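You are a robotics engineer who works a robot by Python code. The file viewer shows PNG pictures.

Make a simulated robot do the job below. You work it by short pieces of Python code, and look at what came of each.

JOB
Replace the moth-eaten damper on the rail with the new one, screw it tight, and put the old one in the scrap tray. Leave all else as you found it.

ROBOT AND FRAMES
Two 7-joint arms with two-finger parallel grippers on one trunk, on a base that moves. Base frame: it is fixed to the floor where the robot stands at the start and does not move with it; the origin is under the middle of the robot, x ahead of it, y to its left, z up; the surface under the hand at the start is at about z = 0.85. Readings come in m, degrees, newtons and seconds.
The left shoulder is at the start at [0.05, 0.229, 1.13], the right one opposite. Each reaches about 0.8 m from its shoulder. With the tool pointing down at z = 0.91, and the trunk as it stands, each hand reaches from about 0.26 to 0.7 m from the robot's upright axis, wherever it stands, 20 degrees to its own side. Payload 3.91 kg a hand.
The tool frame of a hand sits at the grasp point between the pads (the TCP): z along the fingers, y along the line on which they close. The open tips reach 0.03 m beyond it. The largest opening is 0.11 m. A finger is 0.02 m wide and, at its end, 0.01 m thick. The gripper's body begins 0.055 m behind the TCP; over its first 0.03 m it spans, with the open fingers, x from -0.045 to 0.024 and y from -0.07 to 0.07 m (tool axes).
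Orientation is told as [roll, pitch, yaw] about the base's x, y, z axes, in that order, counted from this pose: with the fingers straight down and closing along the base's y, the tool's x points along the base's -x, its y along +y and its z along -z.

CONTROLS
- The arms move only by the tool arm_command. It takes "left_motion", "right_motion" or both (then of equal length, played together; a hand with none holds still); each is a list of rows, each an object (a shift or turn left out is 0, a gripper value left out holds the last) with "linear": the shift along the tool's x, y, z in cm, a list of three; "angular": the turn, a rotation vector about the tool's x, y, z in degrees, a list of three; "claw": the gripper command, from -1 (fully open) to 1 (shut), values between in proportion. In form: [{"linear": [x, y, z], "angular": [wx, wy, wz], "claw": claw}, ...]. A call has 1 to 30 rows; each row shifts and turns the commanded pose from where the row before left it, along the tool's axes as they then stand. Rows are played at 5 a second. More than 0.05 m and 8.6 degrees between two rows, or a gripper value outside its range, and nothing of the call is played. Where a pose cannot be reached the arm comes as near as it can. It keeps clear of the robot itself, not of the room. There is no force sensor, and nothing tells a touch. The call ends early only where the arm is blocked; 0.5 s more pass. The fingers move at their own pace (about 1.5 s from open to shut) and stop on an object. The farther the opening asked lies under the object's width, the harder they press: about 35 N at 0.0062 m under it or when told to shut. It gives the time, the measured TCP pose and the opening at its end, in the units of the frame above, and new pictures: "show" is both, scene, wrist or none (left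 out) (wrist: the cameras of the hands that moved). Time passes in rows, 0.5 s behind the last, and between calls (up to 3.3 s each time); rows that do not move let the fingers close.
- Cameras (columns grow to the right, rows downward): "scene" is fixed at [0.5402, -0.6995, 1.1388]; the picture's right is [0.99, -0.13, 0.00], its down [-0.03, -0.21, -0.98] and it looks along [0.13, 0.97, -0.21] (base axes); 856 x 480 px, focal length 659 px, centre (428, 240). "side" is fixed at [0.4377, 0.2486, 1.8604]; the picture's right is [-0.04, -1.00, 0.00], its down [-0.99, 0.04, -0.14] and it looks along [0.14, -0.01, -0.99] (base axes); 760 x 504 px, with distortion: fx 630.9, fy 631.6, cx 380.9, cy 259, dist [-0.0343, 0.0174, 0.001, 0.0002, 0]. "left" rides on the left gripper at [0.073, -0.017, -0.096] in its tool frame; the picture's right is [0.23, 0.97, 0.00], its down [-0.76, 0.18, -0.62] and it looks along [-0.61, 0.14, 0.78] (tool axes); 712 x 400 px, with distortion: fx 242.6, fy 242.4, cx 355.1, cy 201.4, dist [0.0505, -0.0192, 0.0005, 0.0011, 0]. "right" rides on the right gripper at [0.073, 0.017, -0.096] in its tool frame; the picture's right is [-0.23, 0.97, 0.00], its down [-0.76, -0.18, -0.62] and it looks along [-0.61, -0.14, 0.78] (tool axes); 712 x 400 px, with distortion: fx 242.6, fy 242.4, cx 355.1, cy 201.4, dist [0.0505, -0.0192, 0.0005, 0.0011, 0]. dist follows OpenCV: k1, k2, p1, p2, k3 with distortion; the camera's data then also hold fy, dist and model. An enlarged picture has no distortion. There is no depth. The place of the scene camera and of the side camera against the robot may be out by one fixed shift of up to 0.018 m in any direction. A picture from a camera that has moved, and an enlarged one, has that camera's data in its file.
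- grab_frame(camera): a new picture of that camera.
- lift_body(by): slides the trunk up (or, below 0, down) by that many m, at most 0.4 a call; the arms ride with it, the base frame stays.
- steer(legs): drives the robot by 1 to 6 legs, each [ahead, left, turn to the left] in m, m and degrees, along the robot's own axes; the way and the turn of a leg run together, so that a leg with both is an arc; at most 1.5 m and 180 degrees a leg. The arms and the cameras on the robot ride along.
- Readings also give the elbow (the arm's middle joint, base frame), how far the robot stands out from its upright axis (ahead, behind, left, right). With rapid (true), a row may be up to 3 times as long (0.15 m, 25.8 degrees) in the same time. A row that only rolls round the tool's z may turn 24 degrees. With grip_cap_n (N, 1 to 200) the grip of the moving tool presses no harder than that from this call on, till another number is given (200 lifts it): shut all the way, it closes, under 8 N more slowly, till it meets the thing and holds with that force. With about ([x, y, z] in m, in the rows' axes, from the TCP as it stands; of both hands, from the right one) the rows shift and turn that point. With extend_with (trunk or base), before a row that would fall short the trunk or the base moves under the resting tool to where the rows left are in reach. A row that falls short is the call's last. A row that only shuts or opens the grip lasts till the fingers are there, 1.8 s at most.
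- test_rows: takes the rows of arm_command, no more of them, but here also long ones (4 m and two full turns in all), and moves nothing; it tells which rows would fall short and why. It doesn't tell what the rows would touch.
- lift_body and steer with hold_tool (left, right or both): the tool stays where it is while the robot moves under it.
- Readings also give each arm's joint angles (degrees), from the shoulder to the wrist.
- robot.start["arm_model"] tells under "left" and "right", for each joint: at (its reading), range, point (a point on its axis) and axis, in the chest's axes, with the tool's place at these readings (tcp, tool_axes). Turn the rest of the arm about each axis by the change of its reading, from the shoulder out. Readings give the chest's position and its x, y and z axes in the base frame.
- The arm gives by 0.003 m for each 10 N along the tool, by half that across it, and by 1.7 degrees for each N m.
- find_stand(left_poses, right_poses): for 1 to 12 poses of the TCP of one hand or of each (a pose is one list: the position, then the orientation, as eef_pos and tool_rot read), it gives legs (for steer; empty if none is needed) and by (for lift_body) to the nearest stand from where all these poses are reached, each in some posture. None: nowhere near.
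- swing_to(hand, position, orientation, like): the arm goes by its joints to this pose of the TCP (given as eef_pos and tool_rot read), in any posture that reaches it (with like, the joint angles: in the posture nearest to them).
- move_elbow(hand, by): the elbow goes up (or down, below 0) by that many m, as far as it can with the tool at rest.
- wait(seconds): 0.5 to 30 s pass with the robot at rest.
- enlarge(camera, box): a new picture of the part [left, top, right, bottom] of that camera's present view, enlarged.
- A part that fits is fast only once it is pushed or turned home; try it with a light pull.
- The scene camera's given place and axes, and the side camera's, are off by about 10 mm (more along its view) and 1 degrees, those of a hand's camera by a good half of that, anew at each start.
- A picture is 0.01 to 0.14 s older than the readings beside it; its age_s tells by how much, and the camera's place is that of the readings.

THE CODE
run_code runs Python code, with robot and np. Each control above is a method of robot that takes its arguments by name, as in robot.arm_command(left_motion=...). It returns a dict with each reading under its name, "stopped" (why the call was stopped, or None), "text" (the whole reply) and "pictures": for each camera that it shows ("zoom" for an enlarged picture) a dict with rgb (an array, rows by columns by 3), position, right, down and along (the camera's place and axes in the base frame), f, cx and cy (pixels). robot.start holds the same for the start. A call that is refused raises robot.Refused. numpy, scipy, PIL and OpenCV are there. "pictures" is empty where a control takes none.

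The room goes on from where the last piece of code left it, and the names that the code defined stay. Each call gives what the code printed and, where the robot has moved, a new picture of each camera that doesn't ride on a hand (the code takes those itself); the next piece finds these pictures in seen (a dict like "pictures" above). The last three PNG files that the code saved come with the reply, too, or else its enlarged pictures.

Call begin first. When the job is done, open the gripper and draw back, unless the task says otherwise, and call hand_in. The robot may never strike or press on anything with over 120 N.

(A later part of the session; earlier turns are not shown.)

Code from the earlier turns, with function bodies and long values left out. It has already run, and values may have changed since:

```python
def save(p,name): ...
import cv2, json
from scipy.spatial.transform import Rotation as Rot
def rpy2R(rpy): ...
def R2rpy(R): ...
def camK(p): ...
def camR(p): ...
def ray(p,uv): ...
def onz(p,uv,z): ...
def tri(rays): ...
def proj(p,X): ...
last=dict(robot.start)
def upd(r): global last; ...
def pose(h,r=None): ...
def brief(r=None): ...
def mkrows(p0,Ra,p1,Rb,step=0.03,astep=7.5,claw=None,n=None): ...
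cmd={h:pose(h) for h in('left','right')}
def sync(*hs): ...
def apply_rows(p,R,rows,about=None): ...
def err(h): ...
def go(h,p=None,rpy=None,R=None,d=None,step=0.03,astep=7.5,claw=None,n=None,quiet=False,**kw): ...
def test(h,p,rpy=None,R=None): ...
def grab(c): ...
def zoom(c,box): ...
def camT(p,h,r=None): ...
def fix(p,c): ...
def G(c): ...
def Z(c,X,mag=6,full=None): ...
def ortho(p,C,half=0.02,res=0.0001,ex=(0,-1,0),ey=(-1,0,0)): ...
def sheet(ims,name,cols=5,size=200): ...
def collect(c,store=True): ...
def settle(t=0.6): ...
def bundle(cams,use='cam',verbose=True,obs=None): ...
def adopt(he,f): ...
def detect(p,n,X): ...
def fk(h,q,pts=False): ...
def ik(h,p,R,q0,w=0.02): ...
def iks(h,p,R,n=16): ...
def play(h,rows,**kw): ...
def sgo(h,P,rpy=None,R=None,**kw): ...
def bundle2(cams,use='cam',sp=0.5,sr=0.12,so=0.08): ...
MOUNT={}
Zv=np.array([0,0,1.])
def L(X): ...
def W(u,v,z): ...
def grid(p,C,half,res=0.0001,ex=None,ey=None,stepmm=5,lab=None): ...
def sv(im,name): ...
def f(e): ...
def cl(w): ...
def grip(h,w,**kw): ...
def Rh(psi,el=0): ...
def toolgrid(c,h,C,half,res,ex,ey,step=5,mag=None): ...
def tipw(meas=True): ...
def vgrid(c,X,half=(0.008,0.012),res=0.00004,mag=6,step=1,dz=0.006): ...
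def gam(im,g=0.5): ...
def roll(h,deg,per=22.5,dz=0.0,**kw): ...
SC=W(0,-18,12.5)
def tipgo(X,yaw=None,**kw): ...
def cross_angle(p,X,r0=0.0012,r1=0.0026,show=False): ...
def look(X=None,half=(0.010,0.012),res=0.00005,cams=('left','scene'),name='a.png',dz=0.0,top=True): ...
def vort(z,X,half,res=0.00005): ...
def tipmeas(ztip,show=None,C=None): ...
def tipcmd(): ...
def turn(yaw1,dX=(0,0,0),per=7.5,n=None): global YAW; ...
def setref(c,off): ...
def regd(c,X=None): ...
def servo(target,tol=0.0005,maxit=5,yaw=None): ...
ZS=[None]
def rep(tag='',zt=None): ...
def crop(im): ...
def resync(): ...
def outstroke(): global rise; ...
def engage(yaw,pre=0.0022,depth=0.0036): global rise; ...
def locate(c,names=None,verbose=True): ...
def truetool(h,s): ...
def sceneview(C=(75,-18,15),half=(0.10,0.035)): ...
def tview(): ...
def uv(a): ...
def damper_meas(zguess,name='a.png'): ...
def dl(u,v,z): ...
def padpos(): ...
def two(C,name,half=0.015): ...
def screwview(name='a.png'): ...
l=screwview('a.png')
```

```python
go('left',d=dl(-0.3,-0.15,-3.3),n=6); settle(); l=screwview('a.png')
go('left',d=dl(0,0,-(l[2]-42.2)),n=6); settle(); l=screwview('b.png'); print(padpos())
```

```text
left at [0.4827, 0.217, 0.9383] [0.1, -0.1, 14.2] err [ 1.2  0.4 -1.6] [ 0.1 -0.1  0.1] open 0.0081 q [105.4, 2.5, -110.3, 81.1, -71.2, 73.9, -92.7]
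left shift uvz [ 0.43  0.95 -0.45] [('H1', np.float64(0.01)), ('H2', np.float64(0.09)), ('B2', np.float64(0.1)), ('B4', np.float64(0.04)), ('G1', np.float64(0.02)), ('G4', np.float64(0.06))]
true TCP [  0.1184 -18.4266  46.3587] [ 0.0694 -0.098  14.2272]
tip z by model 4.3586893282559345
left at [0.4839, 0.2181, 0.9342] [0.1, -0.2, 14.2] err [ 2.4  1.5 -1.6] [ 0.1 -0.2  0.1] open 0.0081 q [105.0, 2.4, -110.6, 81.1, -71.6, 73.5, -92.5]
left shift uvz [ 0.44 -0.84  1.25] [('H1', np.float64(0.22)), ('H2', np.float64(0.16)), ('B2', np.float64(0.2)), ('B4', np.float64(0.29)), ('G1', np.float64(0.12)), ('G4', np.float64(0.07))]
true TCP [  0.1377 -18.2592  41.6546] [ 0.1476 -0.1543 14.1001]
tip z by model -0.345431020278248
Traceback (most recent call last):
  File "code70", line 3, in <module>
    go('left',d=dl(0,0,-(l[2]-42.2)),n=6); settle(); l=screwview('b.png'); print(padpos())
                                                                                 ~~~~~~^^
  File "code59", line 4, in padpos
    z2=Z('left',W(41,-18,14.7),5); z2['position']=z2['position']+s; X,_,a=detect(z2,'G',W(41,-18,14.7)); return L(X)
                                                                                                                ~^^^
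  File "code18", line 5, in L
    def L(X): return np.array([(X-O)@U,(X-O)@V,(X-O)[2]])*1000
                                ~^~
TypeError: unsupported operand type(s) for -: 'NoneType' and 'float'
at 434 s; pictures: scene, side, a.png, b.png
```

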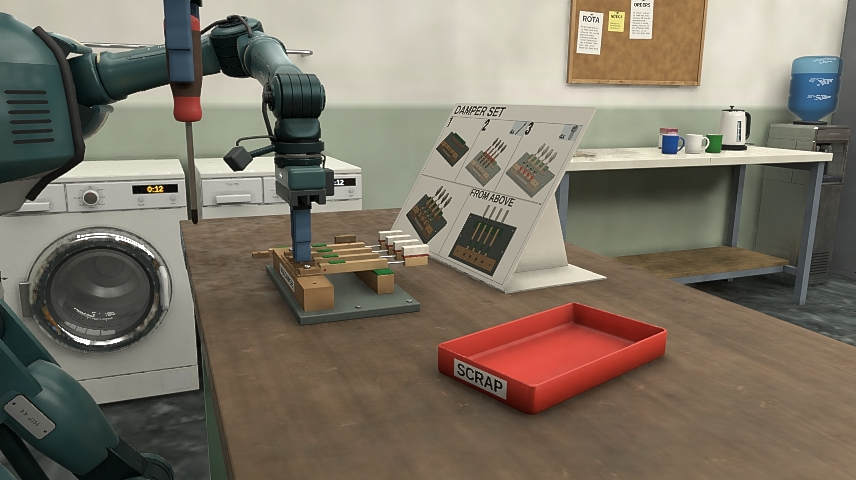

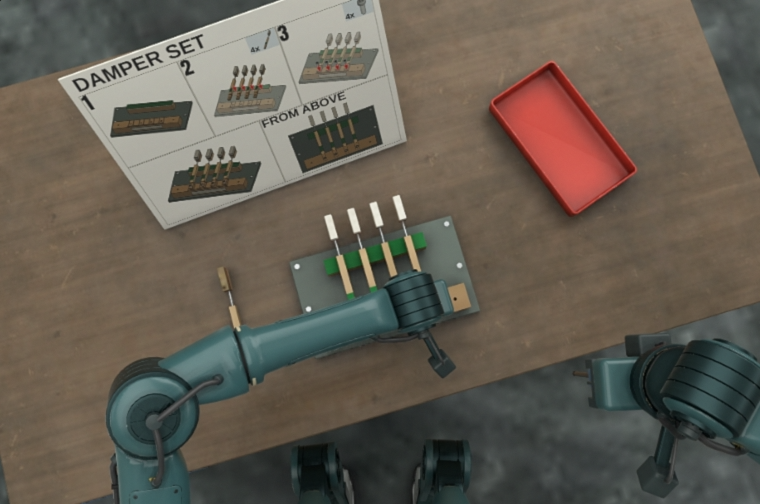

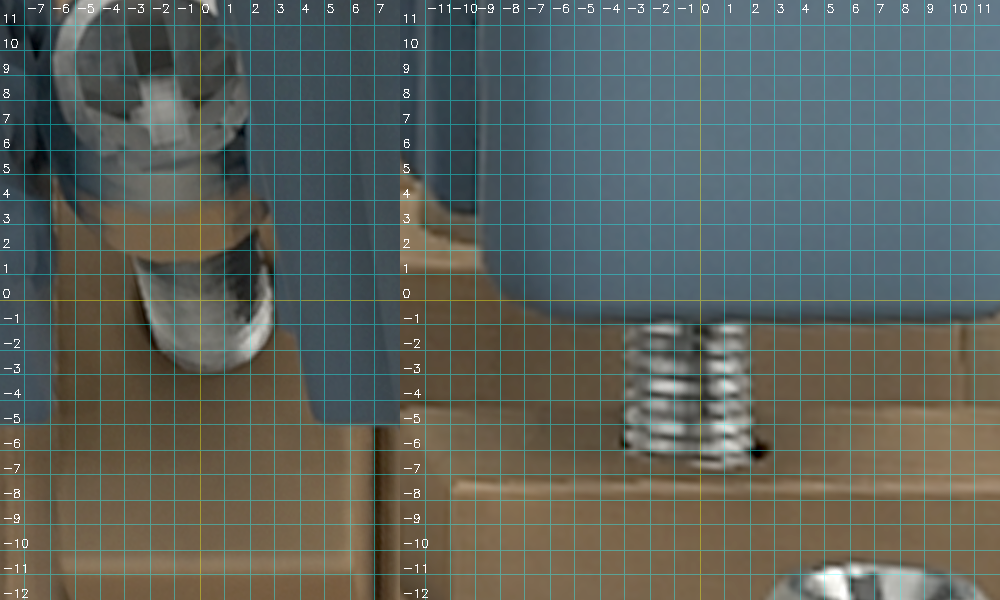

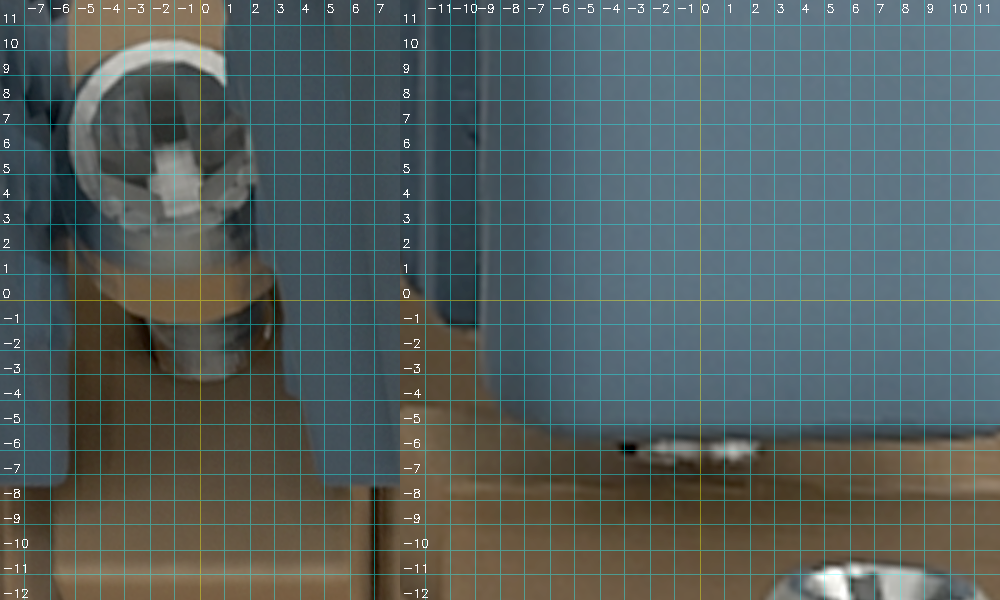

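```python
grip('left',0.02); settle()
go('left',d=dl(0,0,15),n=5); go('left',d=dl(0,0,60),step=0.015)
sgo('left',[0.47,0.42,1.08],[0,0,14.07]); settle()
zz2=Z('side',W(0,-18,12)); i0=grid(zz2,W(0,-18,19),(0.012,0.016),0.00005,stepmm=2)
print(cross_angle(zz2,W(0,-18,19))[0])
i1=vgrid('scene',SC+[0,0,0.006],(0.012,0.016),0.00005,step=2,dz=0)[0]
sv(np.hstack([i0,gam(i1,0.7)]),'a.png')
```

```text
left opening 0.0202
left at [0.484, 0.2168, 0.9495] [0.0, -0.2, 14.2] err [ 2.5  0.2 -1.3] [ 0.  -0.2  0.1] open 0.0202 q [106.3, 2.8, -109.4, 81.2, -70.6, 74.9, -92.7]
left at [0.484, 0.217, 1.0104] [0.0, -0.2, 14.2] err [ 2.5  0.4 -0.4] [ 0.  -0.2  0.1] open 0.0202 q [111.9, 3.3, -105.9, 79.6, -65.7, 80.6, -94.5]
left at [0.4733, 0.4222, 1.0797] [-0.1, -0.2, 14.1] err [ 3.3  2.2 -0.3] [-0.  -0.2  0. ] open 0.0202 q [121.8, 37.9, -105.9, 100.1, -65.1, 90.1, -107.2]
24.675395320371074
at 440 s; pictures: scene, side, a.png
```

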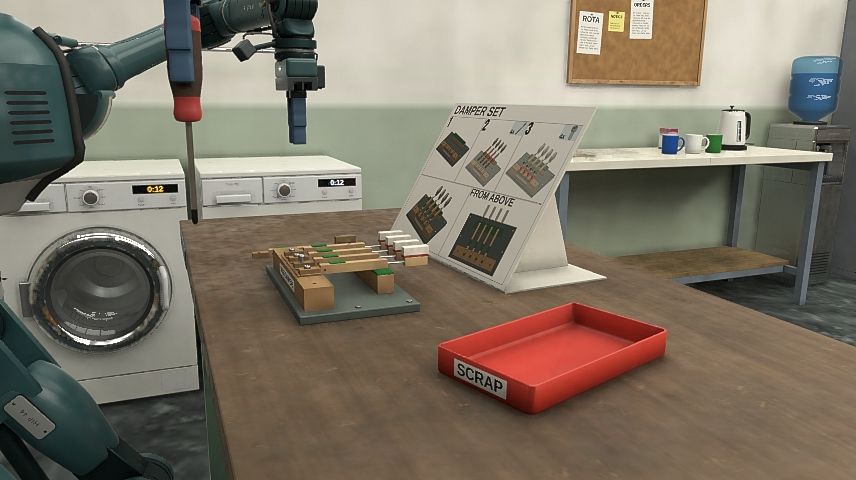

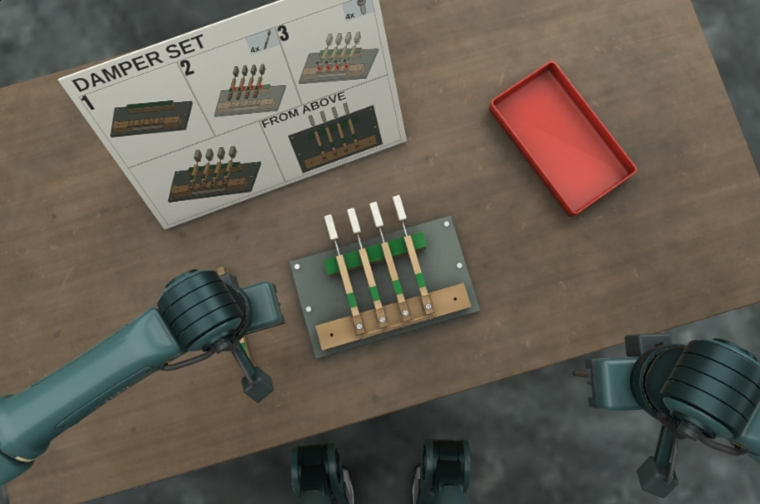

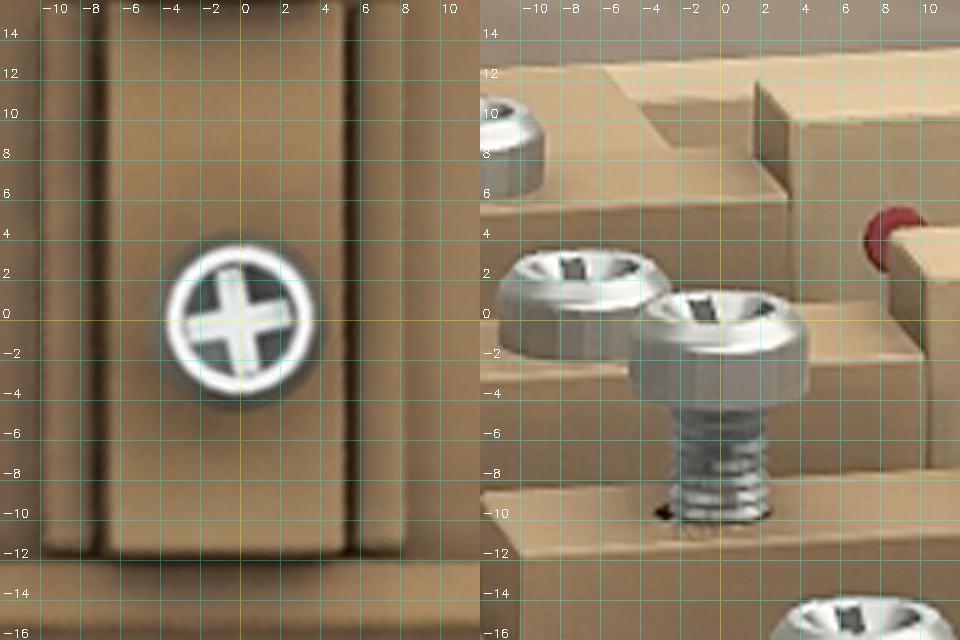

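```python
grip('left',0.11,grip_cap_n=200)
sgo('left',[0.44,0.35,1.06],R=Rh(-90),astep=7)
sgo('left',[0.42,0.33,1.0],R=Rh(-60))
sgo('left',[0.423,0.299,0.966],R=Rh(-60))
rise=0.0064; YAW=25.
tipgo(SC+[0,0,0.07],25); tipgo(SC+[-0.0002,-0.0006,0.014],25,step=0.01); settle(1)
ZS[0]=None
T,im=rep(); sv(im,'a.png')
```

```text
left opening 0.1101
left at [0.443, 0.3505, 1.059] [-42.7, 89.8, 47.3] err [ 3.   0.5 -1. ] [ 0.1 -0.1  0. ] open 0.1101 q [80.0, 62.3, -90.7, 112.6, 0.3, 39.7, -101.0]
left at [0.4227, 0.3296, 0.9981] [-67.9, 89.8, 52.0] err [ 2.7 -0.4 -1.9] [ 0.2 -0.1 -0.1] open 0.1101 q [32.1, 60.5, -56.4, 132.9, 10.0, -4.4, -131.9]
left at [0.4252, 0.2985, 0.9655] [-67.8, 90.0, 52.0] err [ 2.2 -0.5 -0.5] [ 0.  -0.  -0.2] open 0.1101 q [28.5, 51.9, -58.2, 128.2, 4.8, -5.8, -134.6]
right at [0.4842, 0.214, 1.1453] [-0.2, -0.1, 25.1] err [ 0.4 -4.   0.1] [-0.1 -0.2  0.1] open 0.0289 q [119.1, 18.5, -92.8, 81.9, -63.5, 100.0, -140.0]
right at [0.4842, 0.2168, 1.0893] [-0.1, -0.2, 25.1] err [ 0.6 -0.6  0.1] [-0.  -0.2  0.1] open 0.0289 q [115.1, 20.1, -96.2, 88.0, -66.7, 93.4, -137.8]
 yaw 25.0 (0.1) cmd [-0.2 -0.6 14. ] read [ 0.9 -1.1 13.9] seen [-0.6 -0.5 13.4] e 0.13 q [ 115.   20.  -96.   88.  -67.   93. -138.] 0.0289
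at 452 s; pictures: scene, side, a.png
```

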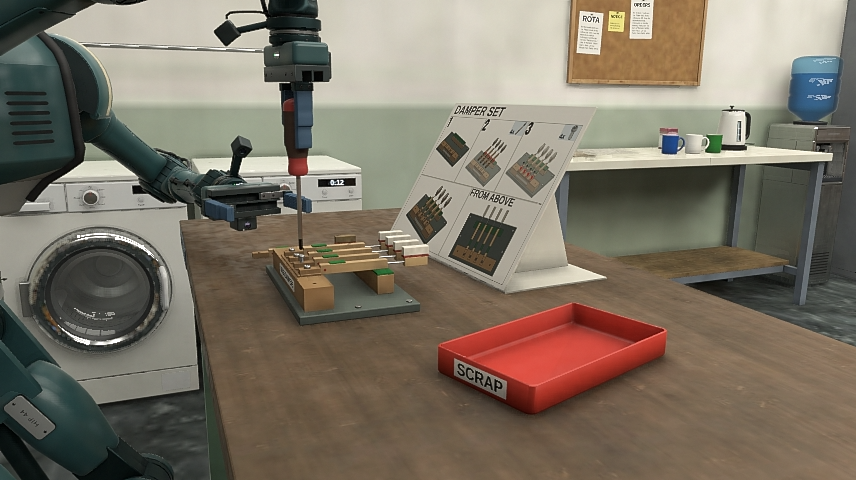

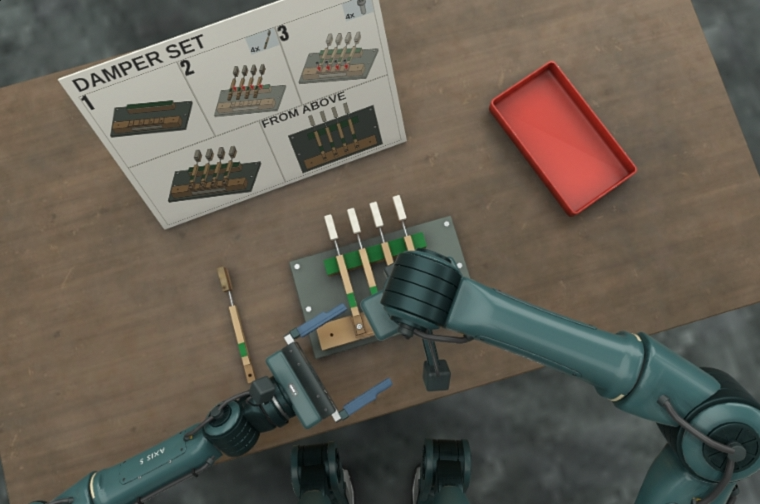

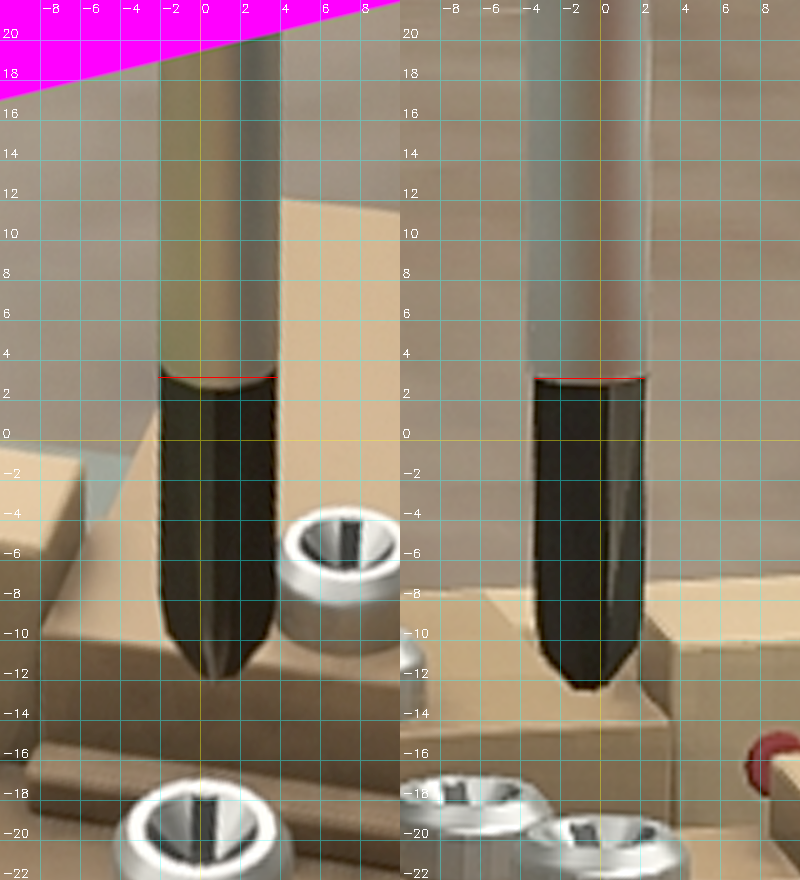

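```python
def engage(yaw,pre=0.0022,depth=0.0036,tol=0.0011):
    global rise
    ZS[0]=None
    turn(yaw,[0,0,SC[2]+rise+0.0035-tipcmd()[2]],n=max(3,int(np.ceil(abs(yaw-YAW)/8.4)))); settle()
    T,im=servo(SC+[-0.0002,0.0004,rise+0.003],tol=tol,maxit=4)
    turn(YAW,[0,0,SC[2]+rise-depth-pre-T[2]],n=7); settle()
    ZS[0]=SC[2]+rise-depth
    T,im=rep('engaged'); return T[2]-ZS[0],im
d,i0=engage(25,pre=0.0018,tol=0.0008); print(d)
if abs(d)<0.0007:
    turn(-95,[0,0,-0.0005]); settle(); T,i1=rep('turned')
    sv(np.vstack([i0[380:],i1[380:]]),'a.png')
else: sv(i0,'a.png')
```

```text
servo yaw 25 (0.1) cmd [-0.2 -0.6  9.9] read [-0.1 -0.8  8.9] seen [-0.5 -0.5  9. ] e 0.13 q [ 115.   20.  -96.   88.  -67.   93. -138.] 0.0289
servo yaw 25 (0.1) cmd [ 0.1  0.2 10.3] read [ 0.3 -1.  10.2] seen [-0.4 -0.4  9.8] e 0.14 q [ 115.   20.  -96.   88.  -67.   93. -138.] 0.0289
servo yaw 25 (0.1) cmd [0.3 0.9 9.9] read [ 0.3 -1.2 10.4] seen [-0.3  0.6  9.2] e 0.14 q [ 115.   20.  -96.   88.  -67.   93. -138.] 0.0289
engaged yaw 25 (0.1) cmd [0.3 0.9 1.7] read [-0.9  0.   3.5] seen [-0.1  0.5  2.9] e 0.15 q [ 114.   20.  -97.   89.  -68.   92. -137.] 0.0289
9.237608725620738e-05
turned yaw -95 (0.3) cmd [0.3 0.9 1.2] read [-0.7 -0.3  3. ] seen [-1.   2.5  1.5] e 1.08 q [ 126.   18. -112.   89.  -56.   82.  -23.] 0.0289
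at 462 s; pictures: scene, side, a.png
```

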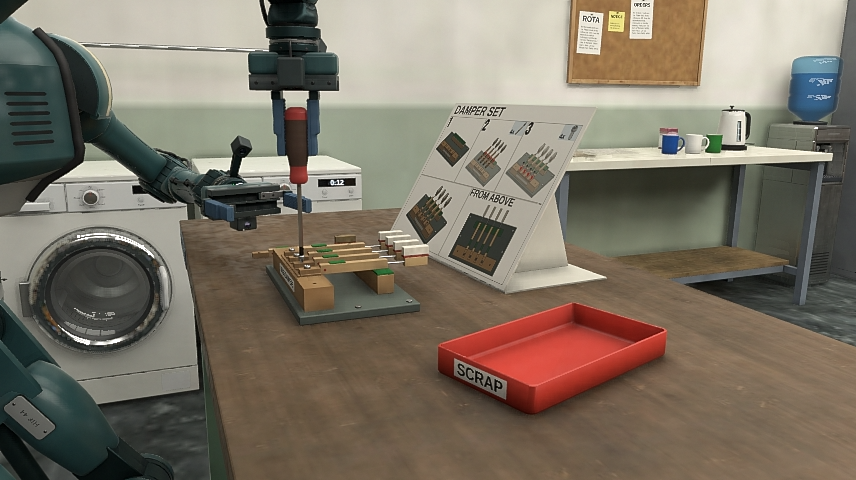

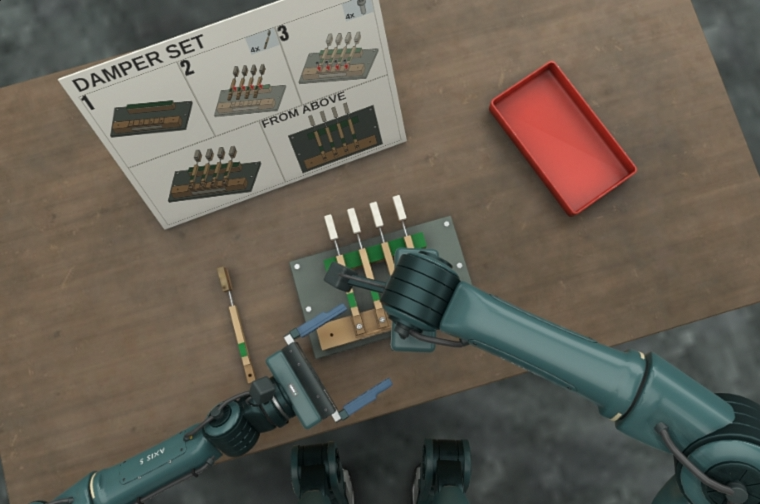

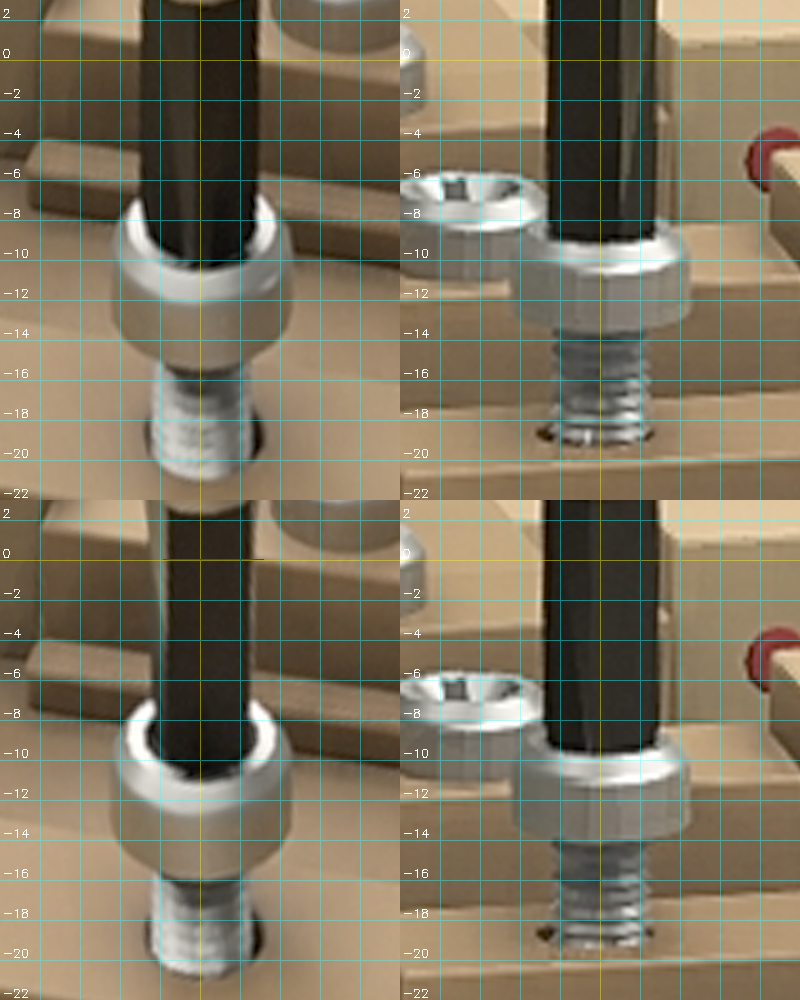

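```python
turn(-253,[0,0,-0.00066]); settle(); ZS[0]-=0.0011; T,i1=rep('turned'); rise=T[2]-SC[2]+0.00355; print('RISE',rise*1000)
def liftout():
    ZS[0]=None; turn(YAW,[0,0,0.011],n=6); settle(); resync()
liftout()
def instroke(y0=25,y1=-253,pre=0.0018):
    global rise
    d,i0=engage(y0,pre=pre)
    if abs(d)>0.0007: sv(i0,'a.png'); raise RuntimeError('not seated %.4f'%d)
    dz=-0.00155*(y0-y1-8)/360
    turn(y1,[0,0,dz]); settle(); ZS[0]+=dz
    T,i1=rep('turned'); old=rise; rise=T[2]-SC[2]+0.00355; print('RISE',round(rise*1000,2),'step',round((rise-old)*1000,2))
    return old-rise,i1
ims=[i1[380:]]
for k in range(2):
    st,i1=instroke(); ims.append(i1[380:]); liftout()
    if st<0.0008: break
sv(cv2.resize(np.vstack(ims),None,fx=0.7,fy=0.7,interpolation=cv2.INTER_AREA),'a.png')
```

```text
turned yaw -253 (0.2) cmd [0.3 0.9 0.5] read [-0.2 -0.6  2.3] seen [-0.1  0.3  1.7] e 0.09 q [ 137.   11. -128.   89.  -41.   72.  127.] 0.0289
RISE 5.263151585524319
servo yaw 25 (0.3) cmd [0.3 0.9 8.8] read [0.9 1.8 9.8] seen [0.4 2.  7.7] e 0.12 q [ 108.   20.  -88.   88.  -73.   98. -136.] 0.0289
servo yaw 25 (0.3) cmd [-0.2 -0.5  9.2] read [-0.2  0.4  9.2] seen [-0.6  1.   8.5] e 0.11 q [ 109.   20.  -88.   89.  -73.   98. -136.] 0.0289
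engaged yaw 25 (0.3) cmd [-0.2 -0.5  0.6] read [ 0.2 -0.9  2.7] seen [-0.2  0.3  1.7] e 0.14 q [ 109.   21.  -90.   89.  -73.   97. -136.] 0.0289
turned yaw -253 (0.4) cmd [-0.2 -0.5 -0.6] read [ 0.7 -0.   0.8] seen [-0.1  0.3  0.5] e 0.13 q [ 135.   12. -126.   89.  -43.   73.  128.] 0.0289
RISE 4.09 step -1.17
servo yaw 25 (0.3) cmd [-0.2 -0.5  7.6] read [-0.1  1.2  7.2] seen [-0.7  2.1  7.3] e 0.12 q [ 108.   20.  -88.   88.  -73.   98. -136.] 0.0289
servo yaw 25 (0.3) cmd [ 0.2 -2.   7.4] read [0.8 0.8 6.2] seen [0.2 0.9 7. ] e 0.12 q [ 108.   20.  -88.   88.  -73.   98. -136.] 0.0289
engaged yaw 25 (0.3) cmd [ 0.2 -2.  -0.9] read [ 0.5 -0.3  0.8] seen [-0.1  0.3  0.5] e 0.14 q [ 108.   21.  -89.   89.  -73.   97. -136.] 0.0289
turned yaw -253 (0.5) cmd [ 0.2 -2.  -2. ] read [-0.5  0.3  0.8] seen [-0.1  0.2 -0.7] e 0.14 q [ 134.   13. -125.   89.  -45.   74.  128.] 0.0289
RISE 2.89 step -1.21
at 515 s; pictures: scene, side, a.png
```

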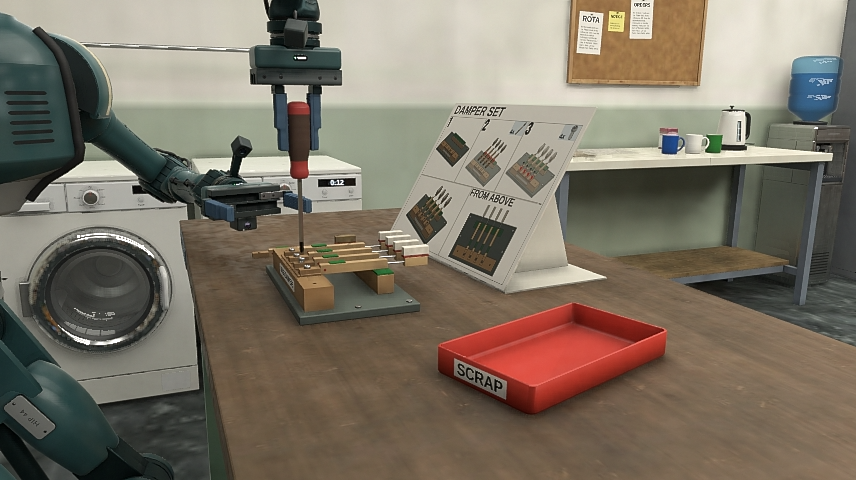

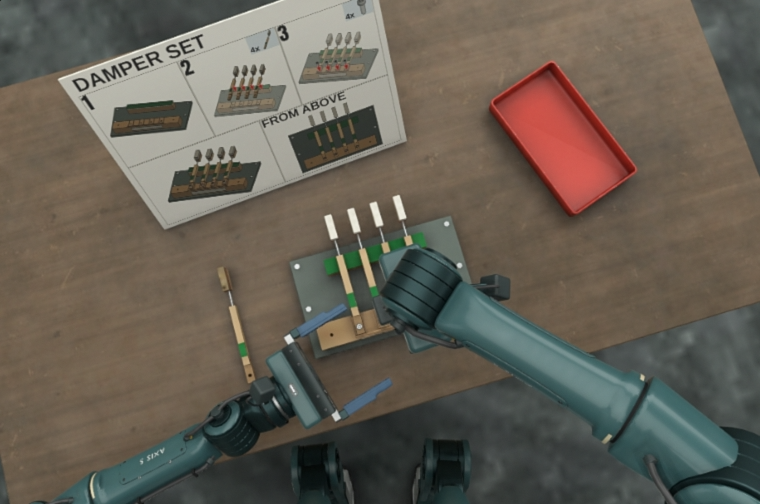

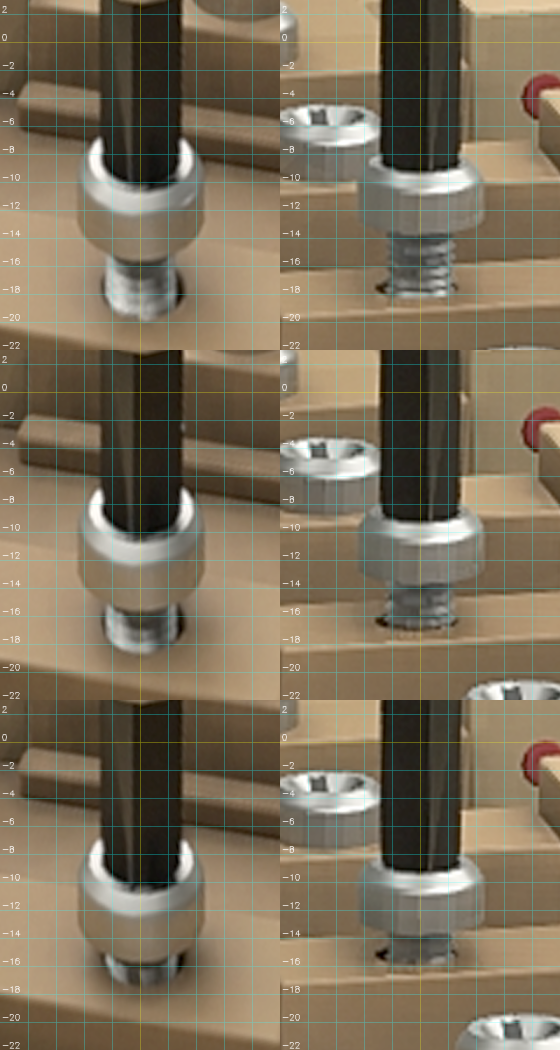

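```python
ims=[]
for k in range(2):
    st,i1=instroke(); ims.append(i1[380:]); liftout()
    if st<0.0008: break
sv(np.vstack(ims),'a.png')
```

```text
servo yaw 25 (0.5) cmd [ 0.2 -2.   6.4] read [1.5 0.5 6.9] seen [0.9 0.9 6.8] e 0.14 q [ 108.   20.  -88.   88.  -73.   98. -136.] 0.0289
servo yaw 25 (0.4) cmd [-0.7 -2.4  5.6] read [-0.8 -0.1  6.4] seen [-0.9  0.5  5.6] e 0.12 q [ 108.   20.  -88.   88.  -73.   98. -136.] 0.0289
engaged yaw 25 (0.3) cmd [-0.7 -2.4 -2.5] read [ 0.7 -0.1 -0.3] seen [-0.2  0.4 -0.7] e 0.18 q [ 108.   21.  -88.   89.  -74.   98. -136.] 0.0289
turned yaw -253 (-0.0) cmd [-0.7 -2.4 -3.7] read [ 0.8 -1.  -1.6] seen [-0.2  0.2 -1.9] e 0.14 q [ 132.   14. -122.   89.  -47.   75.  130.] 0.0289
RISE 1.63 step -1.26
servo yaw 25 (0.3) cmd [-0.7 -2.4  5.1] read [0.7 0.5 4.1] seen [-0.8  1.3  4.1] e 0.15 q [ 107.   20.  -87.   89.  -74.   99. -135.] 0.0289
engaged yaw 25 (0.2) cmd [-0.7 -2.4 -2.7] read [ 0.7 -1.  -1.1] seen [-0.2  0.4 -1.9] e 0.17 q [ 106.   21.  -88.   89.  -75.   98. -135.] 0.0289
turned yaw -253 (0.2) cmd [-0.7 -2.4 -3.9] read [ 0.6 -1.  -2.7] seen [-0.1  0.3 -3.1] e 0.14 q [ 132.   14. -122.   89.  -48.   76.  131.] 0.0289
RISE 0.44 step -1.18
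at 559 s; pictures: scene, side, a.png
```

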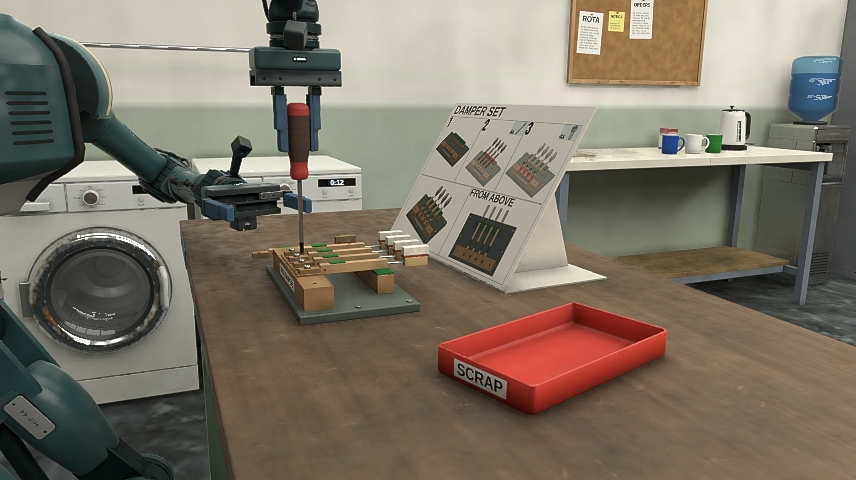

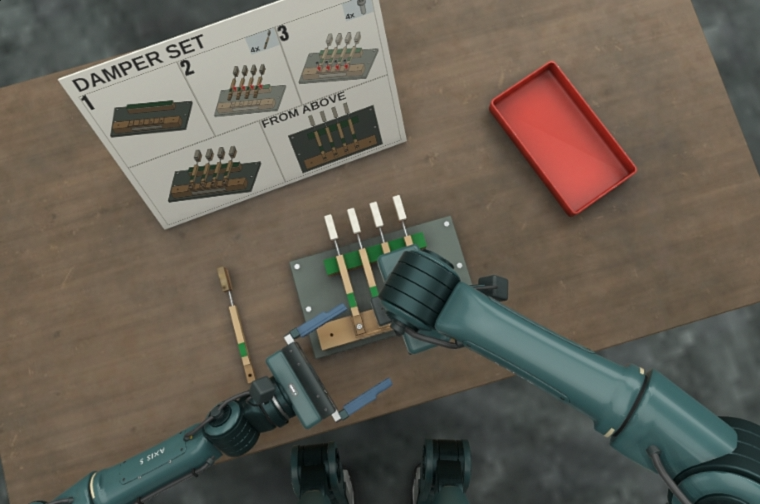

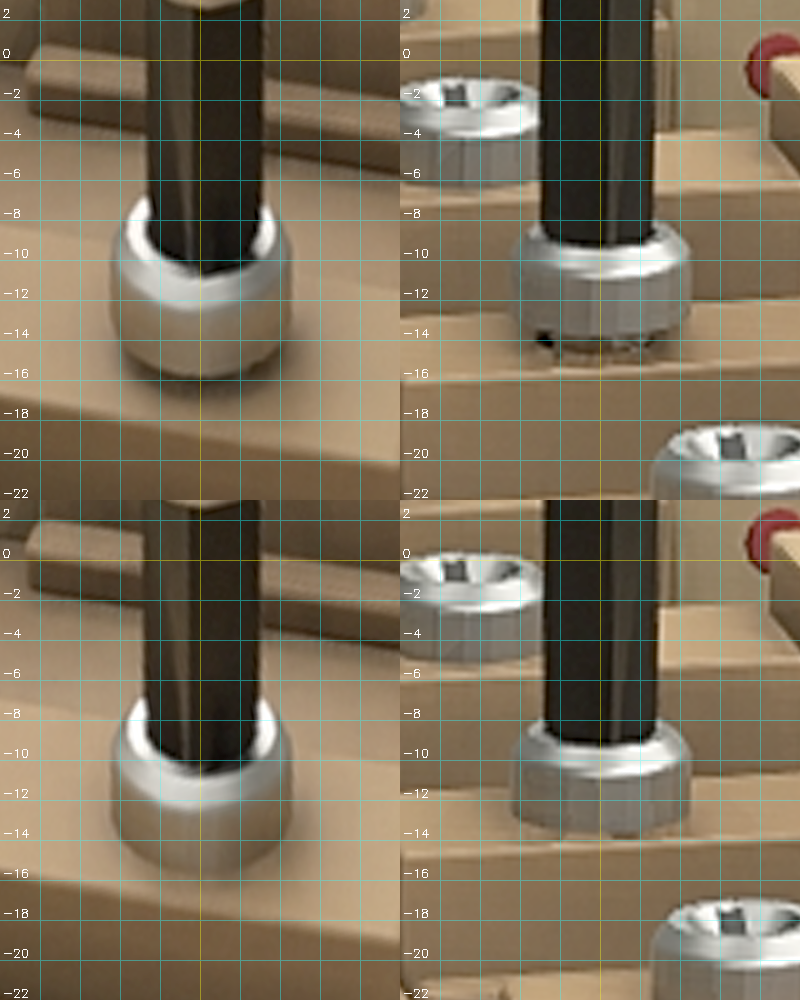

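```python
d,i0=engage(25,pre=0.0035); print(d); assert abs(d)<0.0007
def twist():
    p=grab('right'); R=camR(p)@MOUNT['right'][1].T
    return np.degrees(Rot.from_matrix(R@cmd['right'][1].T).as_rotvec())[2], err('right')[1][2]
def handle_pic(): return zoom('right',[260,60,440,260])['rgb']
H0=handle_pic(); print('twist',twist())
ims=[]
for y in(-20,-50,-65,-78):
    turn(y,[0,0,-0.0001],per=4); settle(); T,i1=rep('tight'); print('  twist',np.round(twist(),2),last['right_joint angles'][6],last['right_opening']); ims.append(i1[420:800])
sv(np.vstack([np.hstack([ims[0],ims[1]]),np.hstack([ims[2],ims[3]])])[:, :][::1], 'x.npy.png') if False else None
sv(cv2.resize(np.vstack([np.hstack(ims[:2]),np.hstack(ims[2:])]),None,fx=0.75,fy=0.75,interpolation=cv2.INTER_AREA),'a.png')
sv(gam(np.hstack([H0[:,100:620],handle_pic()[:,100:620]]),0.6),'b.png')
```

```text
servo yaw 25 (0.0) cmd [-0.7 -2.4  3.9] read [0.3 1.7 4.7] seen [-0.3  1.9  4.3] e 0.12 q [ 106.   20.  -86.   88.  -75.   99. -135.] 0.0289
servo yaw 25 (0.0) cmd [-0.6 -3.8  3.1] read [2.  0.2 3.8] seen [0.6 0.7 3. ] e 0.14 q [ 106.   20.  -86.   88.  -75.   99. -135.] 0.0289
engaged yaw 25 (0.0) cmd [-0.6 -3.8 -6.5] read [ 1.2 -0.4 -1.8] seen [-0.1  0.2 -3.1] e 0.16 q [ 106.   21.  -87.   89.  -75.   99. -135.] 0.0289
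4.034427406818253e-05
twist (np.float64(0.008362178874661352), np.float64(0.0005235987755993794))
tight yaw -20 (0.2) cmd [-0.6 -3.8 -6.6] read [ 0.4 -1.3 -4.3] seen [-1.   3.5 -4.4] e 0.87 q [109.  21. -91.  89. -73.  96. -91.] 0.0289
  twist [0.2 0.2] -90.8 0.0289
tight yaw -50 (0.3) cmd [-0.6 -3.8 -6.7] read [ 0.2 -1.3 -4.4] seen [-0.6  0.6 -3.4] e 0.22 q [111.  20. -94.  89. -70.  94. -62.] 0.0289
  twist [0.31 0.3 ] -61.8 0.0289
tight yaw -65 (0.3) cmd [-0.6 -3.8 -6.8] read [-0.4 -1.4 -4.4] seen [-0.1  0.4 -3.5] e 0.19 q [112.  20. -95.  89. -69.  93. -47.] 0.0289
  twist [0.27 0.3 ] -47.0 0.0289
tight yaw -78 (0.4) cmd [-0.6 -3.8 -6.9] read [-0.9 -1.3 -2.6] seen [-0.2  0.2 -3.5] e 0.30 q [113.  20. -96.  89. -69.  93. -34.] 0.0289
  twist [0.37 0.4 ] -34.3 0.0289
at 580 s; pictures: scene, side, a.png, b.png
```

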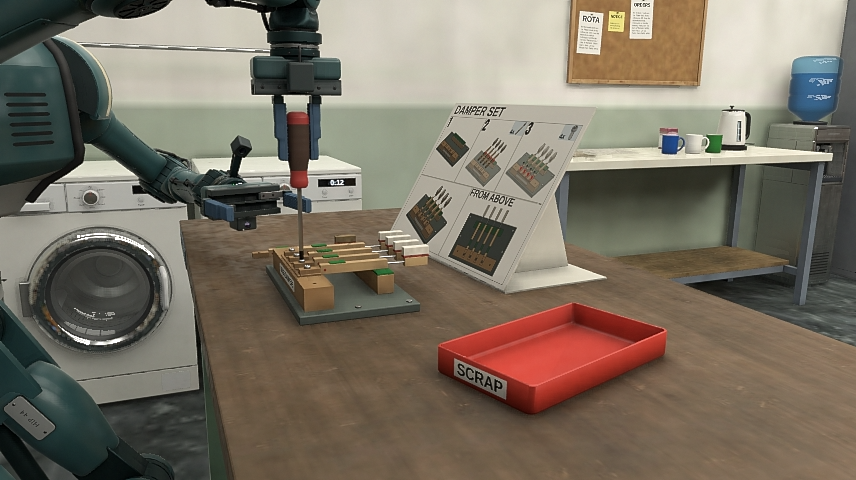

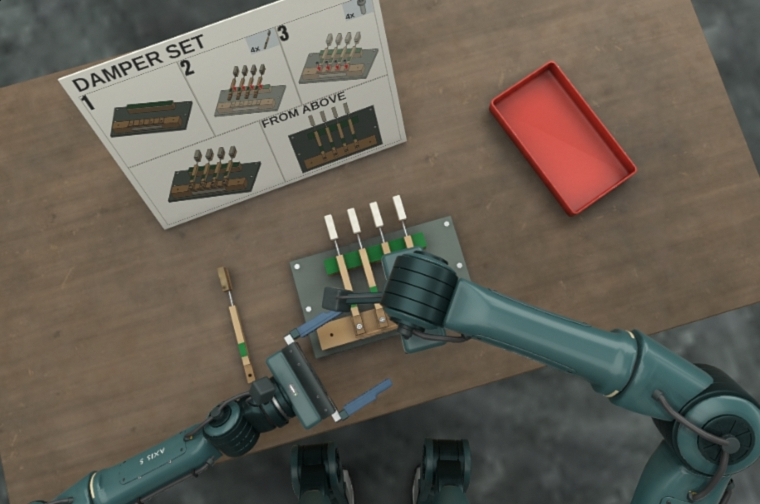

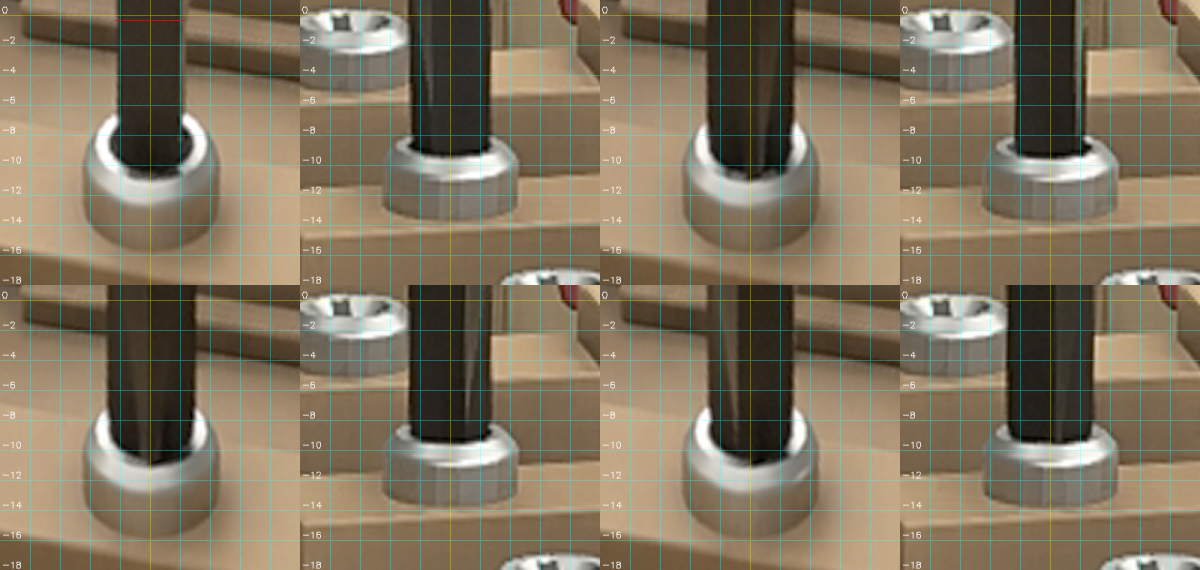

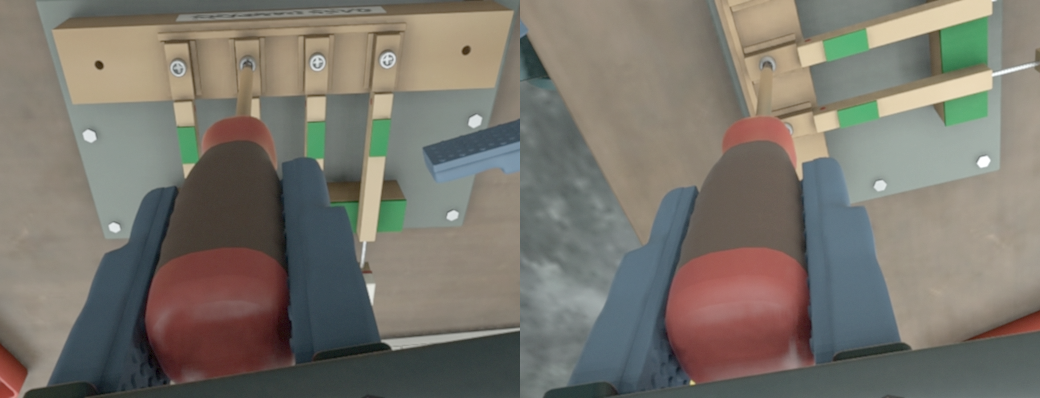

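```python
ims=[]
for y in(-84,-90,-96):
    turn(y,per=2); settle(); T,i1=rep('tight'); tw=twist(); print('  twist',np.round(tw,2),last['right_joint angles'][6],last['right_opening']); ims.append(i1[420:800])
    if tw[0]>0.65 or last['right_opening']>0.0292: break
sv(cv2.resize(np.vstack(ims),None,fx=0.9,fy=0.9,interpolation=cv2.INTER_AREA),'a.png')
sv(gam(np.hstack([H0[:,100:620],handle_pic()[:,100:620]]),0.6),'b.png')
```

```text
tight yaw -84 (0.5) cmd [-0.6 -3.8 -6.9] read [-1.3 -0.9 -3.4] seen [-0.2  0.3 -3.5] e 0.21 q [113.  21. -96.  89. -68.  92. -28.] 0.0289
  twist [0.45 0.5 ] -28.5 0.0289
tight yaw -90 (0.4) cmd [-0.6 -3.8 -6.9] read [-0.5 -1.3 -3.8] seen [-0.2  0.3 -3.5] e 0.30 q [114.  20. -97.  89. -68.  92. -23.] 0.0289
  twist [0.26 0.4 ] -22.7 0.0289
tight yaw -96 (0.3) cmd [-0.6 -3.8 -6.9] read [-1.  -0.9 -3.8] seen [-0.1  0.4 -3.5] e 0.17 q [114.  20. -97.  89. -68.  92. -17.] 0.0289
  twist [0.25 0.3 ] -16.8 0.0289
at 585 s; pictures: scene, side, a.png, b.png
```

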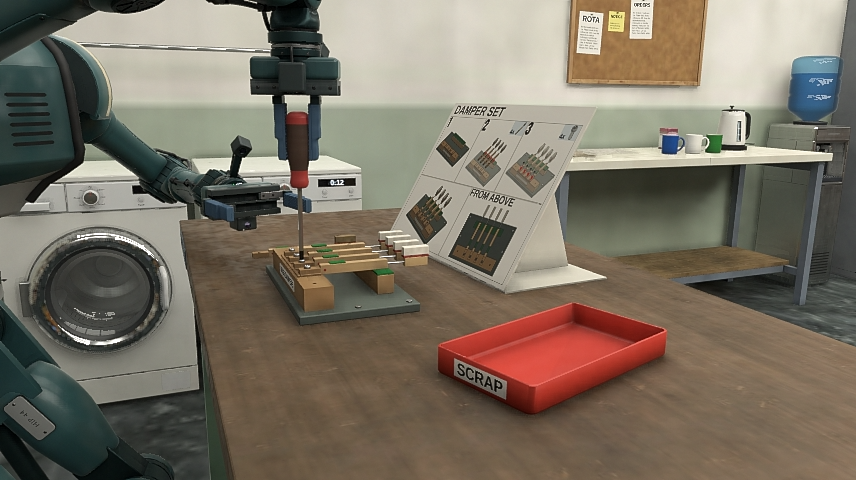

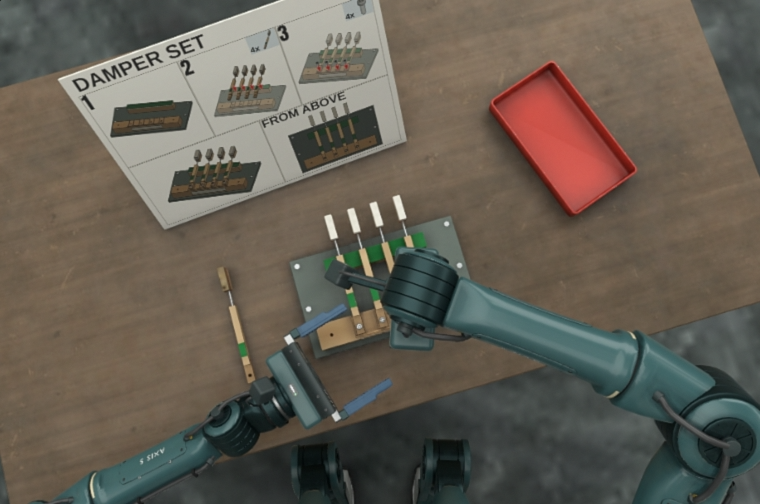

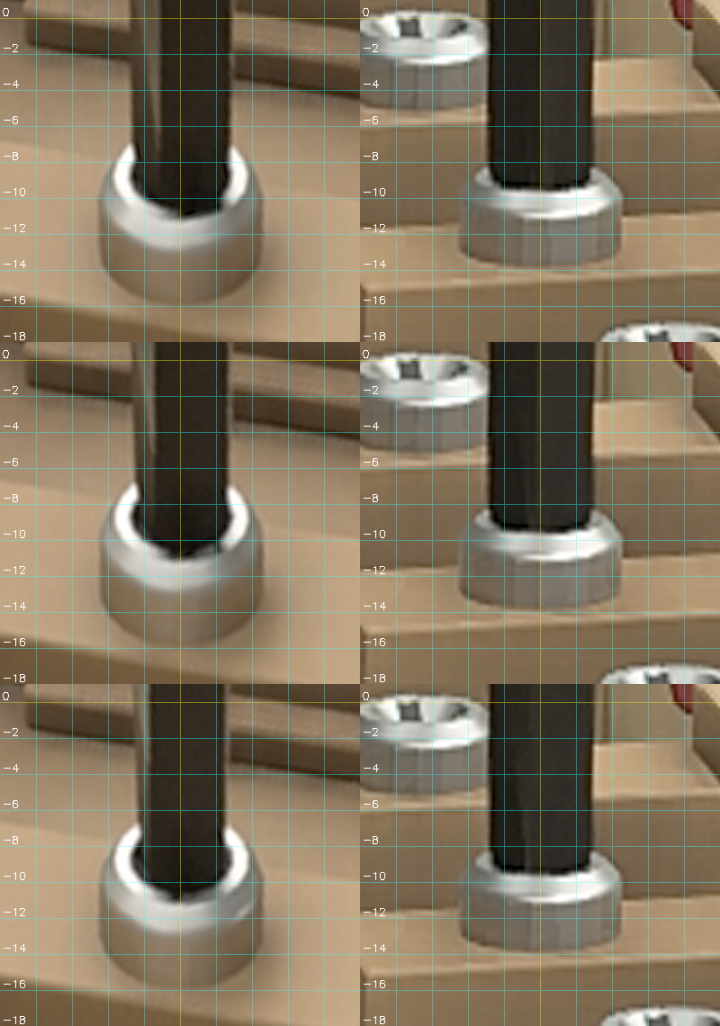

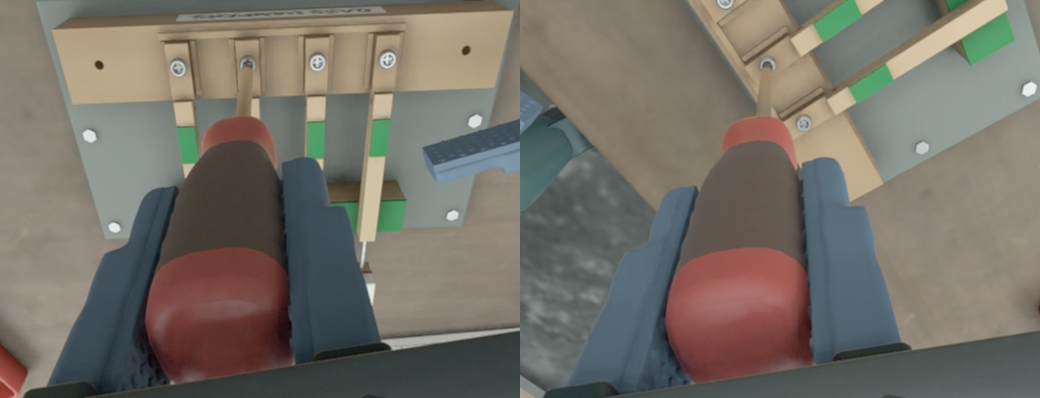

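```python
turn(-93,per=2); liftout()
tipgo(tipcmd()+[0,0,0.02],quiet=True)
def screwcheck(name='a.png'):
    ims=[]
    z=Z('right',SC); ims.append(gam(grid(z,SC,(0.008,0.008),0.00004,(0,-1,0),(-1,0,0),2),0.8))
    for c in('left','scene'):
        z=regd(c); d=SC-z['position']; d[2]=0; d/=np.linalg.norm(d); ims.append(gam(grid(z,SC,(0.008,0.008),0.00004,np.cross(d,Zv),-Zv,2),0.7))
    sv(np.hstack(ims),name)
tipgo(tipcmd()+[0,-0.012,0],quiet=True); settle(); screwcheck()
```

```text
at 590 s; pictures: scene, side, a.png
```

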